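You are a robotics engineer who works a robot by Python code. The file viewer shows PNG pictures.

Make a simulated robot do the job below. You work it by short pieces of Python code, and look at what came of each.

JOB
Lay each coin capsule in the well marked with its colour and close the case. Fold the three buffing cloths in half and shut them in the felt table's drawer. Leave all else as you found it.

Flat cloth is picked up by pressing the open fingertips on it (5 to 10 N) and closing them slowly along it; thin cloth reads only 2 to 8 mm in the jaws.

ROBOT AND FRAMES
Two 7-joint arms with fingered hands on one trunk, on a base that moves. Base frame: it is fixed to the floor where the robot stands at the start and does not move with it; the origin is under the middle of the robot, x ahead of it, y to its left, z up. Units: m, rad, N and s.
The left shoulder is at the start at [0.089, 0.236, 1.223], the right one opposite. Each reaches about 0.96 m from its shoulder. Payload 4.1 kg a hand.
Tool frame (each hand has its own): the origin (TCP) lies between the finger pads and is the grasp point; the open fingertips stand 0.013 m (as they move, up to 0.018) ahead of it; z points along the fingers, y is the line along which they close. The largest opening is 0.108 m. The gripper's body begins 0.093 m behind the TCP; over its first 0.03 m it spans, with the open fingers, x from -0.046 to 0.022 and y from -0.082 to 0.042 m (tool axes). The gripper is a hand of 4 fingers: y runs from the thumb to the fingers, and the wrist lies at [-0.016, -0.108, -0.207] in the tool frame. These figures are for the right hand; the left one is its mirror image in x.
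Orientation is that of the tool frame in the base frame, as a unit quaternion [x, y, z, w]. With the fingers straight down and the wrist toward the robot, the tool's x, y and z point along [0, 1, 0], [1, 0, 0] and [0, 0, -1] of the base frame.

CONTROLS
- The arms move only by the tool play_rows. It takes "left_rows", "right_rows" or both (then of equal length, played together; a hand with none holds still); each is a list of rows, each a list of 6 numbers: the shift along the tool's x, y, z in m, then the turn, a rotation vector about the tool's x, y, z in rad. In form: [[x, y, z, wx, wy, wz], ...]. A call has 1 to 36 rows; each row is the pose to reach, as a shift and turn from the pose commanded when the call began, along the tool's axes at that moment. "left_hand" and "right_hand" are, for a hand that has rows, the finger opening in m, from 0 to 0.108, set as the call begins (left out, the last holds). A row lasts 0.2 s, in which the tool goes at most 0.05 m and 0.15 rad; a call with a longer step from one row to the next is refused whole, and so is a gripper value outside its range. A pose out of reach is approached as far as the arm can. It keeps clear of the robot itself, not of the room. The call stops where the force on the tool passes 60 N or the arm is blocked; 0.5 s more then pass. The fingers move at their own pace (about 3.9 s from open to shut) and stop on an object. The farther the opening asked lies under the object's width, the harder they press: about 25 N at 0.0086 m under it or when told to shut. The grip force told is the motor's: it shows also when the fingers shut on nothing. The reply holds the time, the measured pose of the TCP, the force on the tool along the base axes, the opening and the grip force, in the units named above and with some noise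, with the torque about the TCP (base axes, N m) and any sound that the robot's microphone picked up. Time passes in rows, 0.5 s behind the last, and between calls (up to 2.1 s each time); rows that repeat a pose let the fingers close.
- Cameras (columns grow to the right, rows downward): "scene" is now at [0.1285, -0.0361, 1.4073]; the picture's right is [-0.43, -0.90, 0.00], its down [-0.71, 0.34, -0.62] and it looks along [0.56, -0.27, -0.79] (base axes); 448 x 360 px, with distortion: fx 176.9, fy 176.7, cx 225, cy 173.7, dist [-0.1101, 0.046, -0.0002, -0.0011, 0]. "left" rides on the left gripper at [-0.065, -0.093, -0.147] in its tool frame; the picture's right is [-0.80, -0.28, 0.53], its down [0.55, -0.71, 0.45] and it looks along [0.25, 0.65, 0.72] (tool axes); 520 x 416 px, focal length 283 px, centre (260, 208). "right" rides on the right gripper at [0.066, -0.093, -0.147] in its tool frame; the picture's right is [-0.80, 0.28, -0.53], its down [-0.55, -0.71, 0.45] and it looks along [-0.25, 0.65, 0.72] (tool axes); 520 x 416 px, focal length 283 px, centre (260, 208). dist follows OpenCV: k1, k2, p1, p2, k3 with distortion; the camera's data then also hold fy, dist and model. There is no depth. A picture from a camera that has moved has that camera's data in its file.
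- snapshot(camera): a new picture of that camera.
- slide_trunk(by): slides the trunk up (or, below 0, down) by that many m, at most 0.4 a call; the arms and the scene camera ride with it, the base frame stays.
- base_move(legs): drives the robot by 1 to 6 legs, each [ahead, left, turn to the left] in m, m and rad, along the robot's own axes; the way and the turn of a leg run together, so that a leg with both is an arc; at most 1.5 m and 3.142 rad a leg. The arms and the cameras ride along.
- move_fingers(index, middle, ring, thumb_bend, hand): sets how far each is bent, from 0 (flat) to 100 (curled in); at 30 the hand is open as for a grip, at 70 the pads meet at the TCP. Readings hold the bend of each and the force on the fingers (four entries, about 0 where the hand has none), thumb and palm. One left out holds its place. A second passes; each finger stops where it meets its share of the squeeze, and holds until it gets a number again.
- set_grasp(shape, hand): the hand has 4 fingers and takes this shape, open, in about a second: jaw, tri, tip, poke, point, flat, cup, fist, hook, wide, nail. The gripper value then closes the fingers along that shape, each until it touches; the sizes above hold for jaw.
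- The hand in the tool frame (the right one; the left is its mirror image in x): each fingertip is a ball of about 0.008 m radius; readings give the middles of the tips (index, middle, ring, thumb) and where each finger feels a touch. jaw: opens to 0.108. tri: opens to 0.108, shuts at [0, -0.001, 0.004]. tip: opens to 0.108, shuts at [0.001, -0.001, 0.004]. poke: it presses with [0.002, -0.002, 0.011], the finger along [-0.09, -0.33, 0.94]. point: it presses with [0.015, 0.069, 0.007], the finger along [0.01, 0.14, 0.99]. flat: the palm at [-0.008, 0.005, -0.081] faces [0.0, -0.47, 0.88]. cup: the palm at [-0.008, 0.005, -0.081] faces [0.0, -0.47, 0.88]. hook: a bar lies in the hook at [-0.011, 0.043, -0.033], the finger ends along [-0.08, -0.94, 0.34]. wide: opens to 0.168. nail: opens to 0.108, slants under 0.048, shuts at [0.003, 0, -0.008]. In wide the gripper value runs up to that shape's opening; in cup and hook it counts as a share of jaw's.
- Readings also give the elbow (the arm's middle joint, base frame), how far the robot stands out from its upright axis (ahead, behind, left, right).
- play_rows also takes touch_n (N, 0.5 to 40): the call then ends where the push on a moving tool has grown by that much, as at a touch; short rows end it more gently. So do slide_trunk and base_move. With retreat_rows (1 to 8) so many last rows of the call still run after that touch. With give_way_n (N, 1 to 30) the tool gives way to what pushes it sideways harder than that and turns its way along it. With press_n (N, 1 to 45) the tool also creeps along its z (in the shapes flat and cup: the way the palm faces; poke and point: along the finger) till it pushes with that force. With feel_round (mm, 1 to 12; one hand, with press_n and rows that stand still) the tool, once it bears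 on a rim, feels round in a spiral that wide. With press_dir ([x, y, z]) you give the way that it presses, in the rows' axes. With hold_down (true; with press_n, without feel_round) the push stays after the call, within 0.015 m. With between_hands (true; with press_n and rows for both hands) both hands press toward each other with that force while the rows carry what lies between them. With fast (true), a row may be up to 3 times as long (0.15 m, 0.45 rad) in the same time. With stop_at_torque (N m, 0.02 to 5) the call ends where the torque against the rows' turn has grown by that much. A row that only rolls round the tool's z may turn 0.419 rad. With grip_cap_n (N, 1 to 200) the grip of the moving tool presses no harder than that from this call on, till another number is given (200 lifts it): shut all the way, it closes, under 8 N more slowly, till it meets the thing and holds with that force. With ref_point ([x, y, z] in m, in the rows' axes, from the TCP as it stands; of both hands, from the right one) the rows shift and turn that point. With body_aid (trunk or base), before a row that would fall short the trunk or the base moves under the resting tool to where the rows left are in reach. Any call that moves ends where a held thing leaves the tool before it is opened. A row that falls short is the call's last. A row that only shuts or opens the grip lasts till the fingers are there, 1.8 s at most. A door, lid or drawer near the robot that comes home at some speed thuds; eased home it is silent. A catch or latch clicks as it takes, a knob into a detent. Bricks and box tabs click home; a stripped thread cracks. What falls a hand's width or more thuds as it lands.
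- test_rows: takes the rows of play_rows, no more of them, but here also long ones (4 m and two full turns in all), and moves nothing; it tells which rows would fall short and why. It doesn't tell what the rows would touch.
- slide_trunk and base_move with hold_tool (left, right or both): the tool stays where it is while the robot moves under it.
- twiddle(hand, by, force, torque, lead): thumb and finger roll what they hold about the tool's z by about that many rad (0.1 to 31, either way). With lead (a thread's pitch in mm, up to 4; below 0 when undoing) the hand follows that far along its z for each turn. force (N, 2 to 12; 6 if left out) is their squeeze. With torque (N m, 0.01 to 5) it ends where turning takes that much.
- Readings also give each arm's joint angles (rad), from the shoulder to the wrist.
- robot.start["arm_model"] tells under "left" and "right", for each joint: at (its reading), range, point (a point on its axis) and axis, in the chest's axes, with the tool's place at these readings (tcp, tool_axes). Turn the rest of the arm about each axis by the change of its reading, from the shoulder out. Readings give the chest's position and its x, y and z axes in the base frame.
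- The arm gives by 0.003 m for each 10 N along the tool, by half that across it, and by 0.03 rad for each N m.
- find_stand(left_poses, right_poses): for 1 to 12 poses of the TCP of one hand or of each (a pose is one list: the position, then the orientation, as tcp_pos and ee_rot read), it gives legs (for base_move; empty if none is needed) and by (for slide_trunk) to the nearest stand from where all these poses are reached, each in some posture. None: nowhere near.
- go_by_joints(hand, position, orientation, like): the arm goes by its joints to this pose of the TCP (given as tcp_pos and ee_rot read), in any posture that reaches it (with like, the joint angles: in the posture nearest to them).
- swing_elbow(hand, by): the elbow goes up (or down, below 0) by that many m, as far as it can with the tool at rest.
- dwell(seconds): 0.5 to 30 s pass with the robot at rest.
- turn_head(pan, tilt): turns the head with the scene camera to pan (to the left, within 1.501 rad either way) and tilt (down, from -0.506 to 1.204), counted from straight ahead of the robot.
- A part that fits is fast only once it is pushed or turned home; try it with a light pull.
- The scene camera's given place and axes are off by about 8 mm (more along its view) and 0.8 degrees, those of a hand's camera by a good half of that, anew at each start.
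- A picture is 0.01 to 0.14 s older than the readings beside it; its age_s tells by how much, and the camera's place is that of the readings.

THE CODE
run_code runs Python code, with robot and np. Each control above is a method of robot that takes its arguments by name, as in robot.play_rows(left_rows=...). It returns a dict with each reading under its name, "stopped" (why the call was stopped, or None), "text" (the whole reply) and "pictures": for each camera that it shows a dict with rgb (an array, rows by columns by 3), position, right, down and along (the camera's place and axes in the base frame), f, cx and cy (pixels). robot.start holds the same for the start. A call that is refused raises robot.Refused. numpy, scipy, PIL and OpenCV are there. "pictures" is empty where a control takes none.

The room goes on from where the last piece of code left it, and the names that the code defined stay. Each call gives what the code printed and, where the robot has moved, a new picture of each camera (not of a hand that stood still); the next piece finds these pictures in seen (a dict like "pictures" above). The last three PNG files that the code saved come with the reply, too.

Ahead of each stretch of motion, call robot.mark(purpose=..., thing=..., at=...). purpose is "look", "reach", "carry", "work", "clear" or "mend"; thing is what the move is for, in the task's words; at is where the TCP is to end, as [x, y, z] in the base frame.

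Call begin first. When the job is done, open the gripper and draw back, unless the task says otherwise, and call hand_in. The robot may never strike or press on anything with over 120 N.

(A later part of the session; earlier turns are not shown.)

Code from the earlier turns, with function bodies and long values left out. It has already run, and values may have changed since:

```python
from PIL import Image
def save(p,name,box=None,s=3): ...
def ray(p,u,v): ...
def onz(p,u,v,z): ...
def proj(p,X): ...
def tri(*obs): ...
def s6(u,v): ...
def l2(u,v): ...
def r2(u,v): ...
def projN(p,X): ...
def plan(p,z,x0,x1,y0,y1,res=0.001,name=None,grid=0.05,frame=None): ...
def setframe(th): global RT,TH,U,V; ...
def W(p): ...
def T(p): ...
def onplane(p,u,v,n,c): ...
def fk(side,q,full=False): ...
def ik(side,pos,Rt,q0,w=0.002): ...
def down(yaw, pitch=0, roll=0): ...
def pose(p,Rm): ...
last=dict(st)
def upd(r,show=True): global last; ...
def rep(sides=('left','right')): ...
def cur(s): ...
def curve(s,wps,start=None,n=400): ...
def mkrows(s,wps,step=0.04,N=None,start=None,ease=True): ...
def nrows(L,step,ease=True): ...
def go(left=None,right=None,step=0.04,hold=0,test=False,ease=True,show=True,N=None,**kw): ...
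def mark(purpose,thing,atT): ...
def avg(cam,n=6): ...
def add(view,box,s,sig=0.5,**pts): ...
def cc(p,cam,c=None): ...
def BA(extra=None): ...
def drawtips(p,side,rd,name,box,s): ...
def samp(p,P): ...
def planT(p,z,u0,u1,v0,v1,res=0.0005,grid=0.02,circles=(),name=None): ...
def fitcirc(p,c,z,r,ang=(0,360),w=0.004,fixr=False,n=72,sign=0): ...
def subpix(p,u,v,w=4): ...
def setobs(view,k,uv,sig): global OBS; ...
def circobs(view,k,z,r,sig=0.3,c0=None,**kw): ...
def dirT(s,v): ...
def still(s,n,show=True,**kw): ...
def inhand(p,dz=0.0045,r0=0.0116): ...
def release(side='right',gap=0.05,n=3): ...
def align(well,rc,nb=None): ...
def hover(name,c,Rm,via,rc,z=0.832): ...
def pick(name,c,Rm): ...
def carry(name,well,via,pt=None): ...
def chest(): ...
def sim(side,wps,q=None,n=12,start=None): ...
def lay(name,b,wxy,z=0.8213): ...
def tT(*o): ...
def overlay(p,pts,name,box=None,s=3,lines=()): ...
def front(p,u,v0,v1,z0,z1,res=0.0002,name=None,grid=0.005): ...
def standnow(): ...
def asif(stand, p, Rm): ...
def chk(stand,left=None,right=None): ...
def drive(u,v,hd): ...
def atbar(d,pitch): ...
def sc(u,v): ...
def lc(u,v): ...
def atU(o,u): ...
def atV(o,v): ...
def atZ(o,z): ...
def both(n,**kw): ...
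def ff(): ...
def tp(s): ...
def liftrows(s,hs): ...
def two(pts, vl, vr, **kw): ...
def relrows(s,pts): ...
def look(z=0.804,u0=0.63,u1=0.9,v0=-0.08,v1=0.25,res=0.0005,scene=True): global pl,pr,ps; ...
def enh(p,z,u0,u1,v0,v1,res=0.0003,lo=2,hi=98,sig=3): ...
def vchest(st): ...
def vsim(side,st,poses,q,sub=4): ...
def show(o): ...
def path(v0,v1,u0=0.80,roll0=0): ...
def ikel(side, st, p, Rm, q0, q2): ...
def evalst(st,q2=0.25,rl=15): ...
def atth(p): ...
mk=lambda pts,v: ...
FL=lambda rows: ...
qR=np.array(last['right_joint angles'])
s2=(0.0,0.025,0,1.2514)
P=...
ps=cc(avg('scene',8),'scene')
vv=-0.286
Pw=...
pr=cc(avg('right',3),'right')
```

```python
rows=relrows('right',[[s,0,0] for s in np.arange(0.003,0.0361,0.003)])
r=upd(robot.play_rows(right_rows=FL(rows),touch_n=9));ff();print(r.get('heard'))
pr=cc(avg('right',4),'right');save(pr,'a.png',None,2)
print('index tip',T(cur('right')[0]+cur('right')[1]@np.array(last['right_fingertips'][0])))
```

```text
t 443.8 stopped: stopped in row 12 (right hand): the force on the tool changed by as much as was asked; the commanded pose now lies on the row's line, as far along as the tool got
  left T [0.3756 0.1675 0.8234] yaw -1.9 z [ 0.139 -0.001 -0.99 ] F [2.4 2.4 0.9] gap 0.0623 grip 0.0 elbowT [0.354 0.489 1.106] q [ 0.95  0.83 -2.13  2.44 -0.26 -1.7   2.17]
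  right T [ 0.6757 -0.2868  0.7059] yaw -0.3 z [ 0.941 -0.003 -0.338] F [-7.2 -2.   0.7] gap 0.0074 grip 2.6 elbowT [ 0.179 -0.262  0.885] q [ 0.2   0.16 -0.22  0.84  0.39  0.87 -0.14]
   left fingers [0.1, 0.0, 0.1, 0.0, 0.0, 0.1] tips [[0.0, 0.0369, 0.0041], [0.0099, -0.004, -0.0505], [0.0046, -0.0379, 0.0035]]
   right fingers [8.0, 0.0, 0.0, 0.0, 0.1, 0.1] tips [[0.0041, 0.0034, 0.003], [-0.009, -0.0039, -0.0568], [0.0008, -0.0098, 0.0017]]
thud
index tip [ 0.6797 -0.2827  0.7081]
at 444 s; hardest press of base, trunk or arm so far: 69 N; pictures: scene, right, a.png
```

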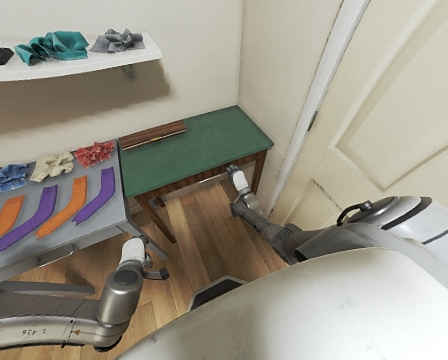

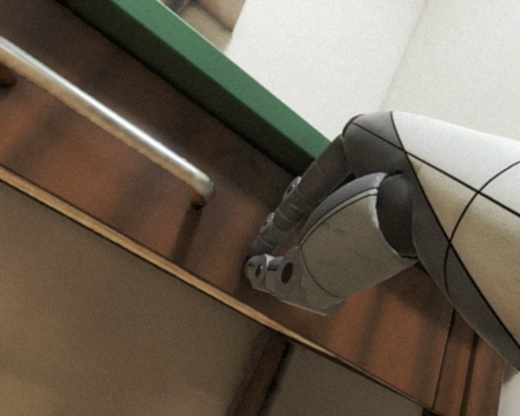

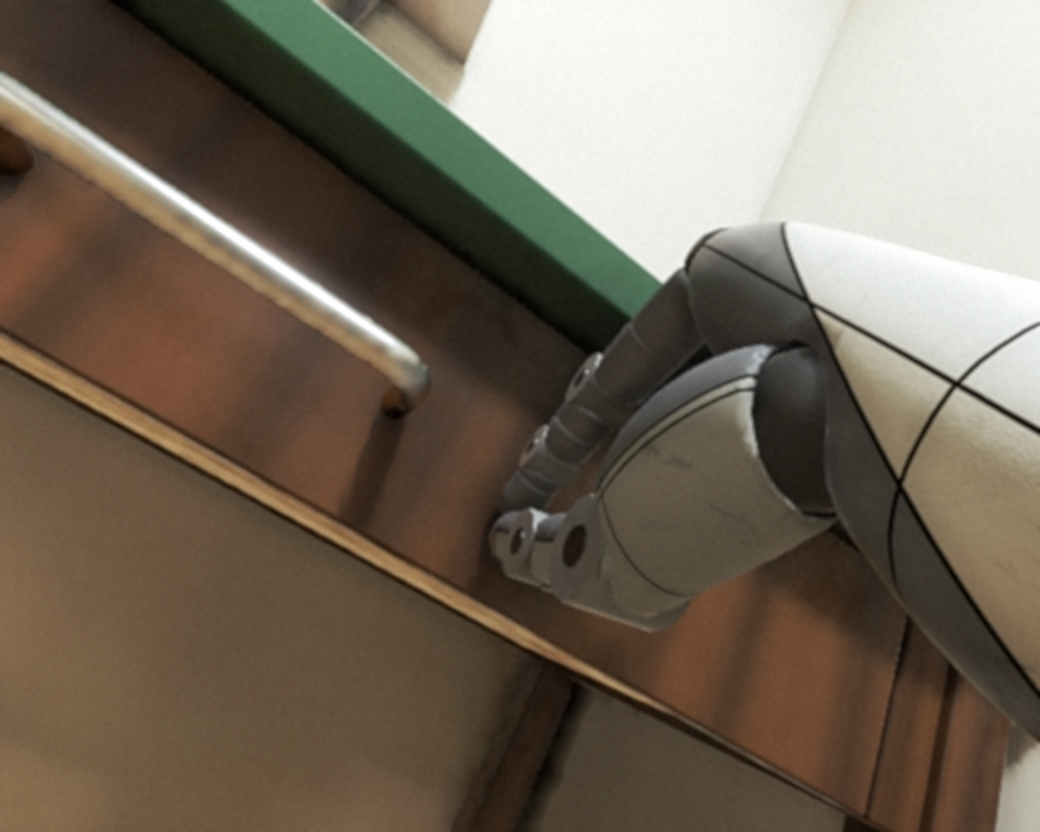

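```python
mark('clear',"felt table's drawer",[0.48,-0.286,0.76])
go(right=[(W([0.63,vv,0.708]),None)],N=4,show=False)
go(right=[(W([0.55,vv,0.73]),down(0,66)),(W([0.48,vv,0.76]),down(0,60))],N=8,right_hand=0.08,grip_cap_n=200)
pr=cc(avg('right',5),'right');pl=cc(avg('left',5),'left');ps=cc(avg('scene',10),'scene')
save(pr,'a.png',None,2);save(ps,'b.png',(90,80,300,260),5)
Image.fromarray(np.vstack([front(p,0.652,-0.34,-0.04,0.66,0.82,0.0004,grid=0.01) for p in(pr,ps)])).save('c.png')
```

```text
t 448.1 stopped: None
  left T [0.3758 0.1674 0.8232] yaw -2.0 z [ 0.136 -0.001 -0.991] F [ 2.6  0.3 -0.4] gap 0.0623 grip 0.1 elbowT [0.354 0.489 1.106] q [ 0.95  0.83 -2.13  2.44 -0.26 -1.7   2.17]
  right T [ 0.4797 -0.2866  0.7602] yaw -0.1 z [ 0.865  0.001 -0.502] F [ 0.5 -1.1 -0.8] gap 0.0841 grip 0.1 elbowT [-0.068 -0.249  0.892] q [-0.43  0.12 -0.15  1.74  0.2   0.38 -0.12]
at 448 s; hardest press of base, trunk or arm so far: 69 N; pictures: scene, right, a.png, b.png, c.png
```

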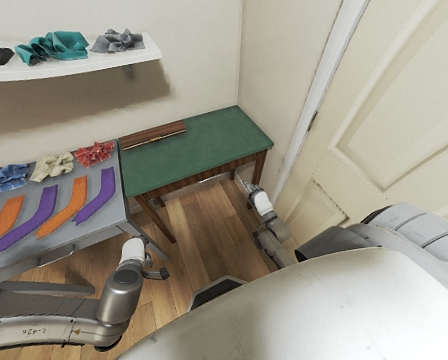

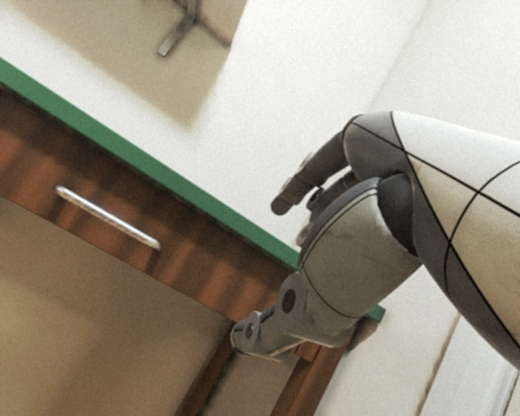

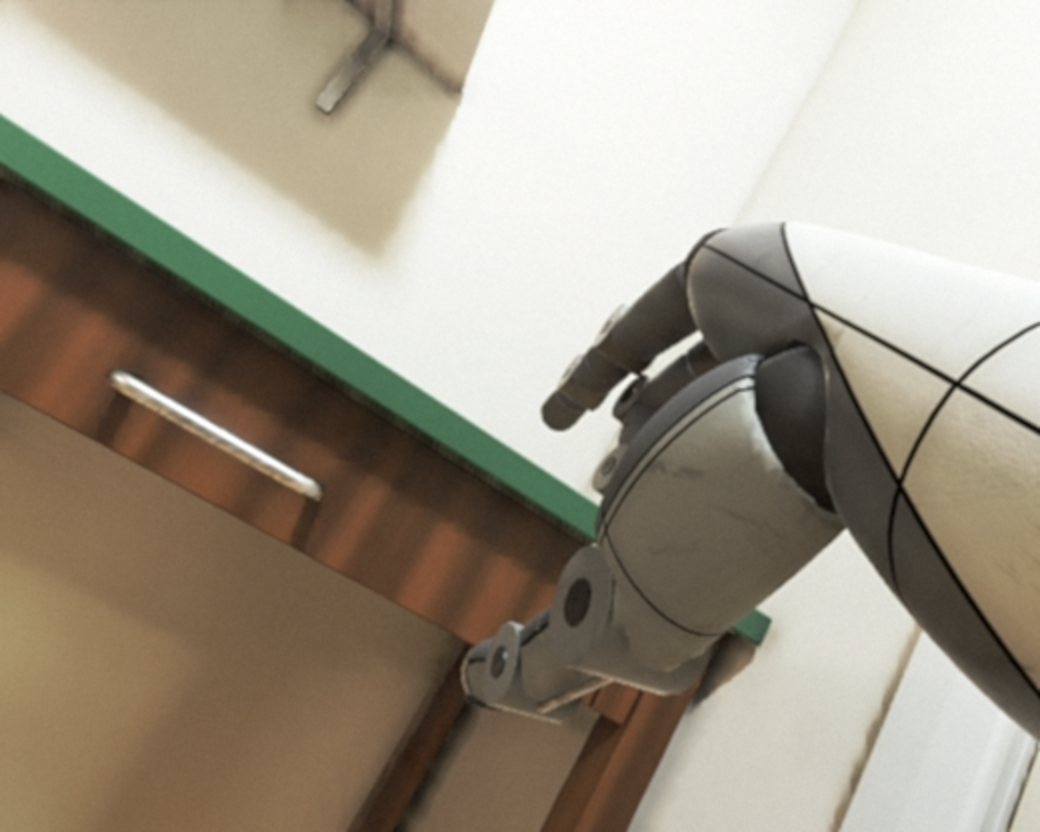

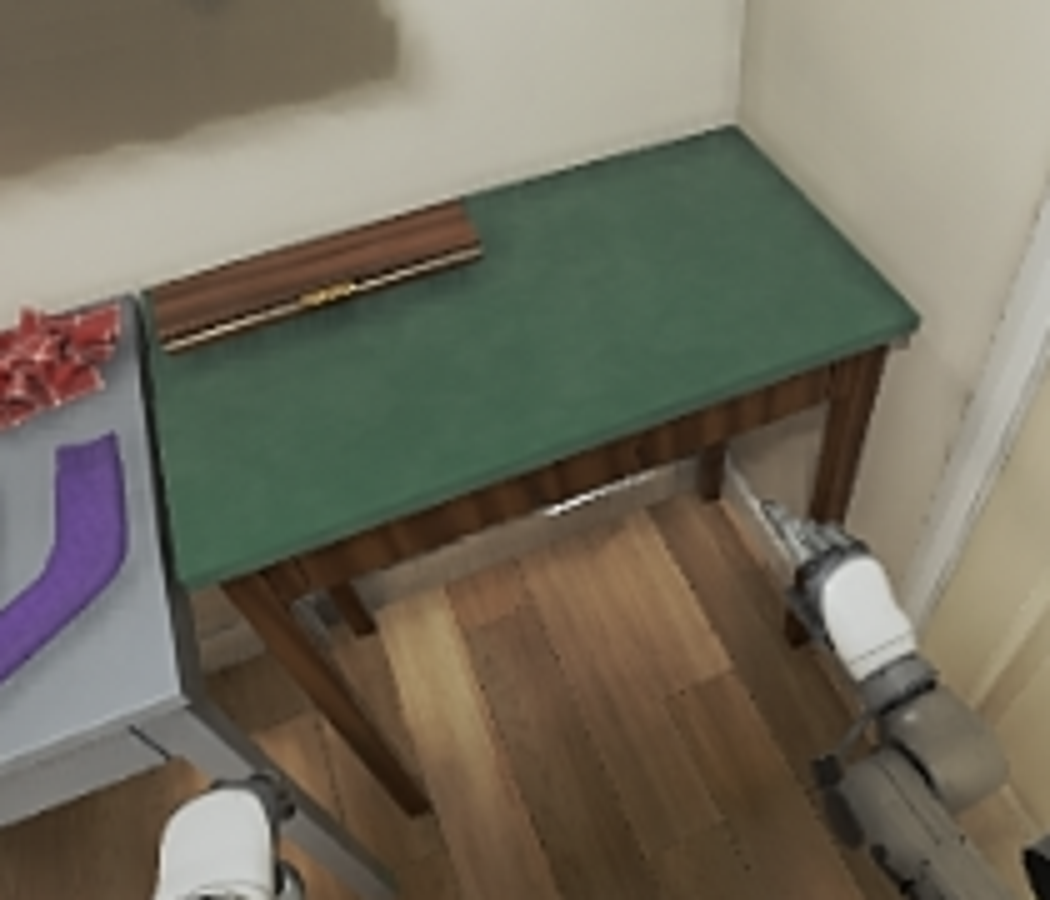

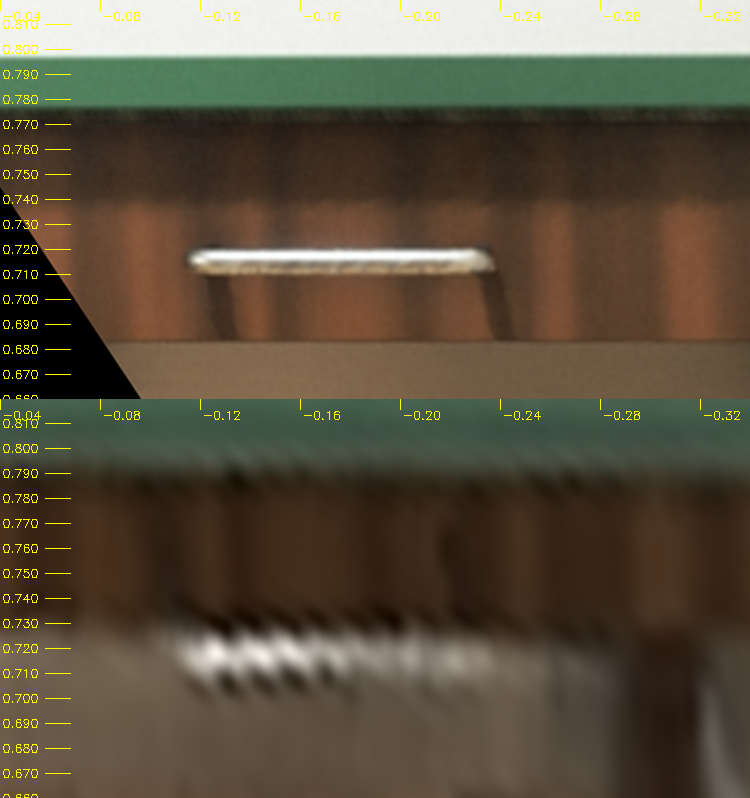

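```python
p0=dict(robot.start['pictures']['scene']);p0['rgb']=np.asarray(p0['rgb']).astype(float);p0=cc(p0,'scene')
a=np.vstack([planT(p,0.803,0.52,1.12,-0.58,0.75,0.0013,grid=0) for p in(p0,ps)]);Image.fromarray(a).save('a.png')
Image.fromarray(np.hstack([p0['rgb'],ps['rgb']]).astype(np.uint8)).resize((1344,540)).save('b.png')
```

```text
at 448 s; hardest press of base, trunk or arm so far: 69 N; pictures: a.png, b.png
```

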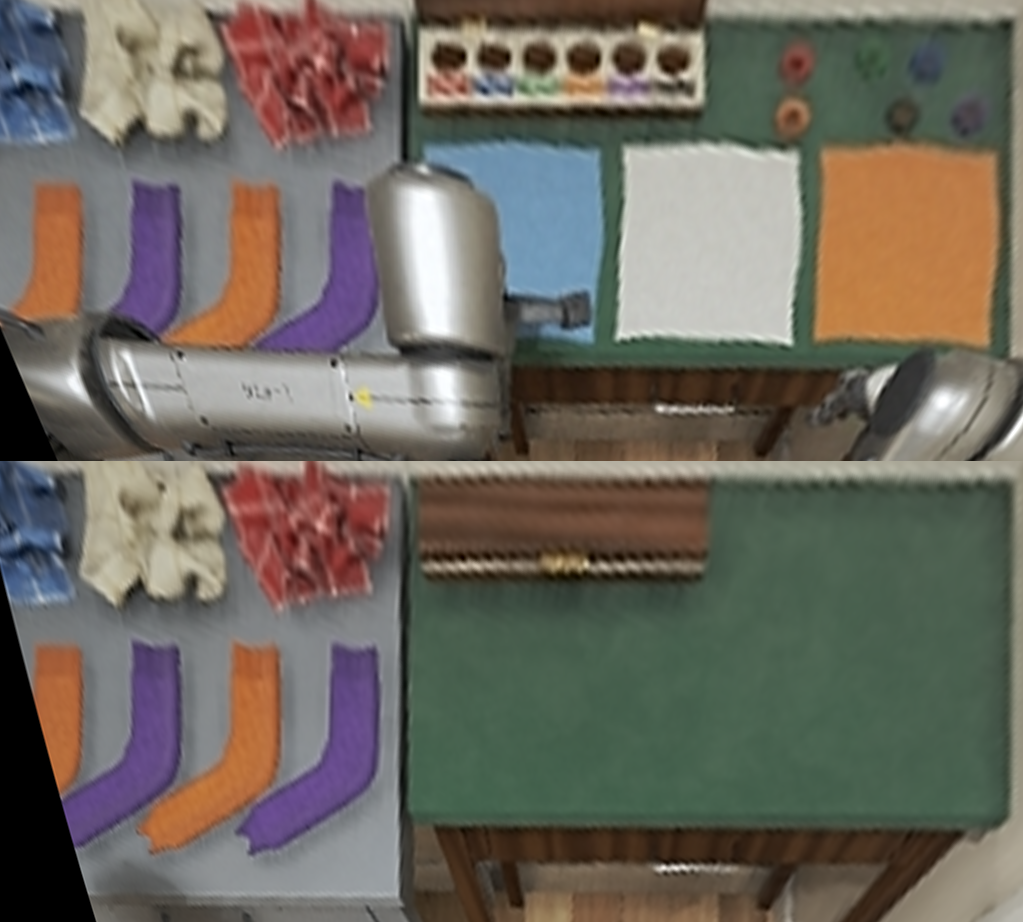

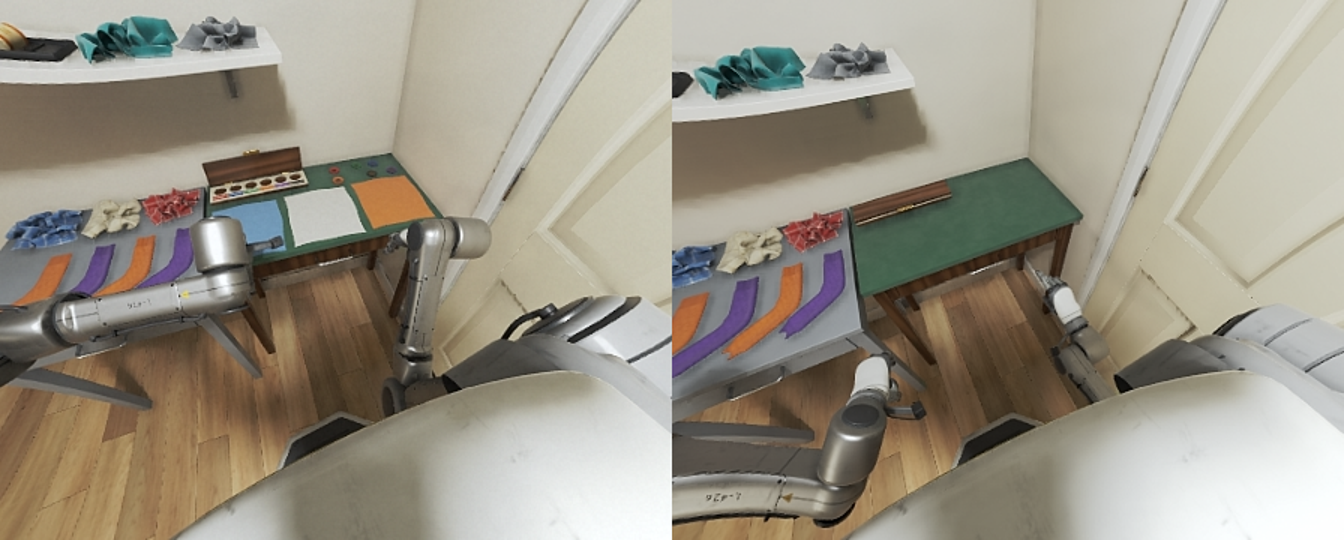

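Request:
hand_in()

```text
Handed in.
```

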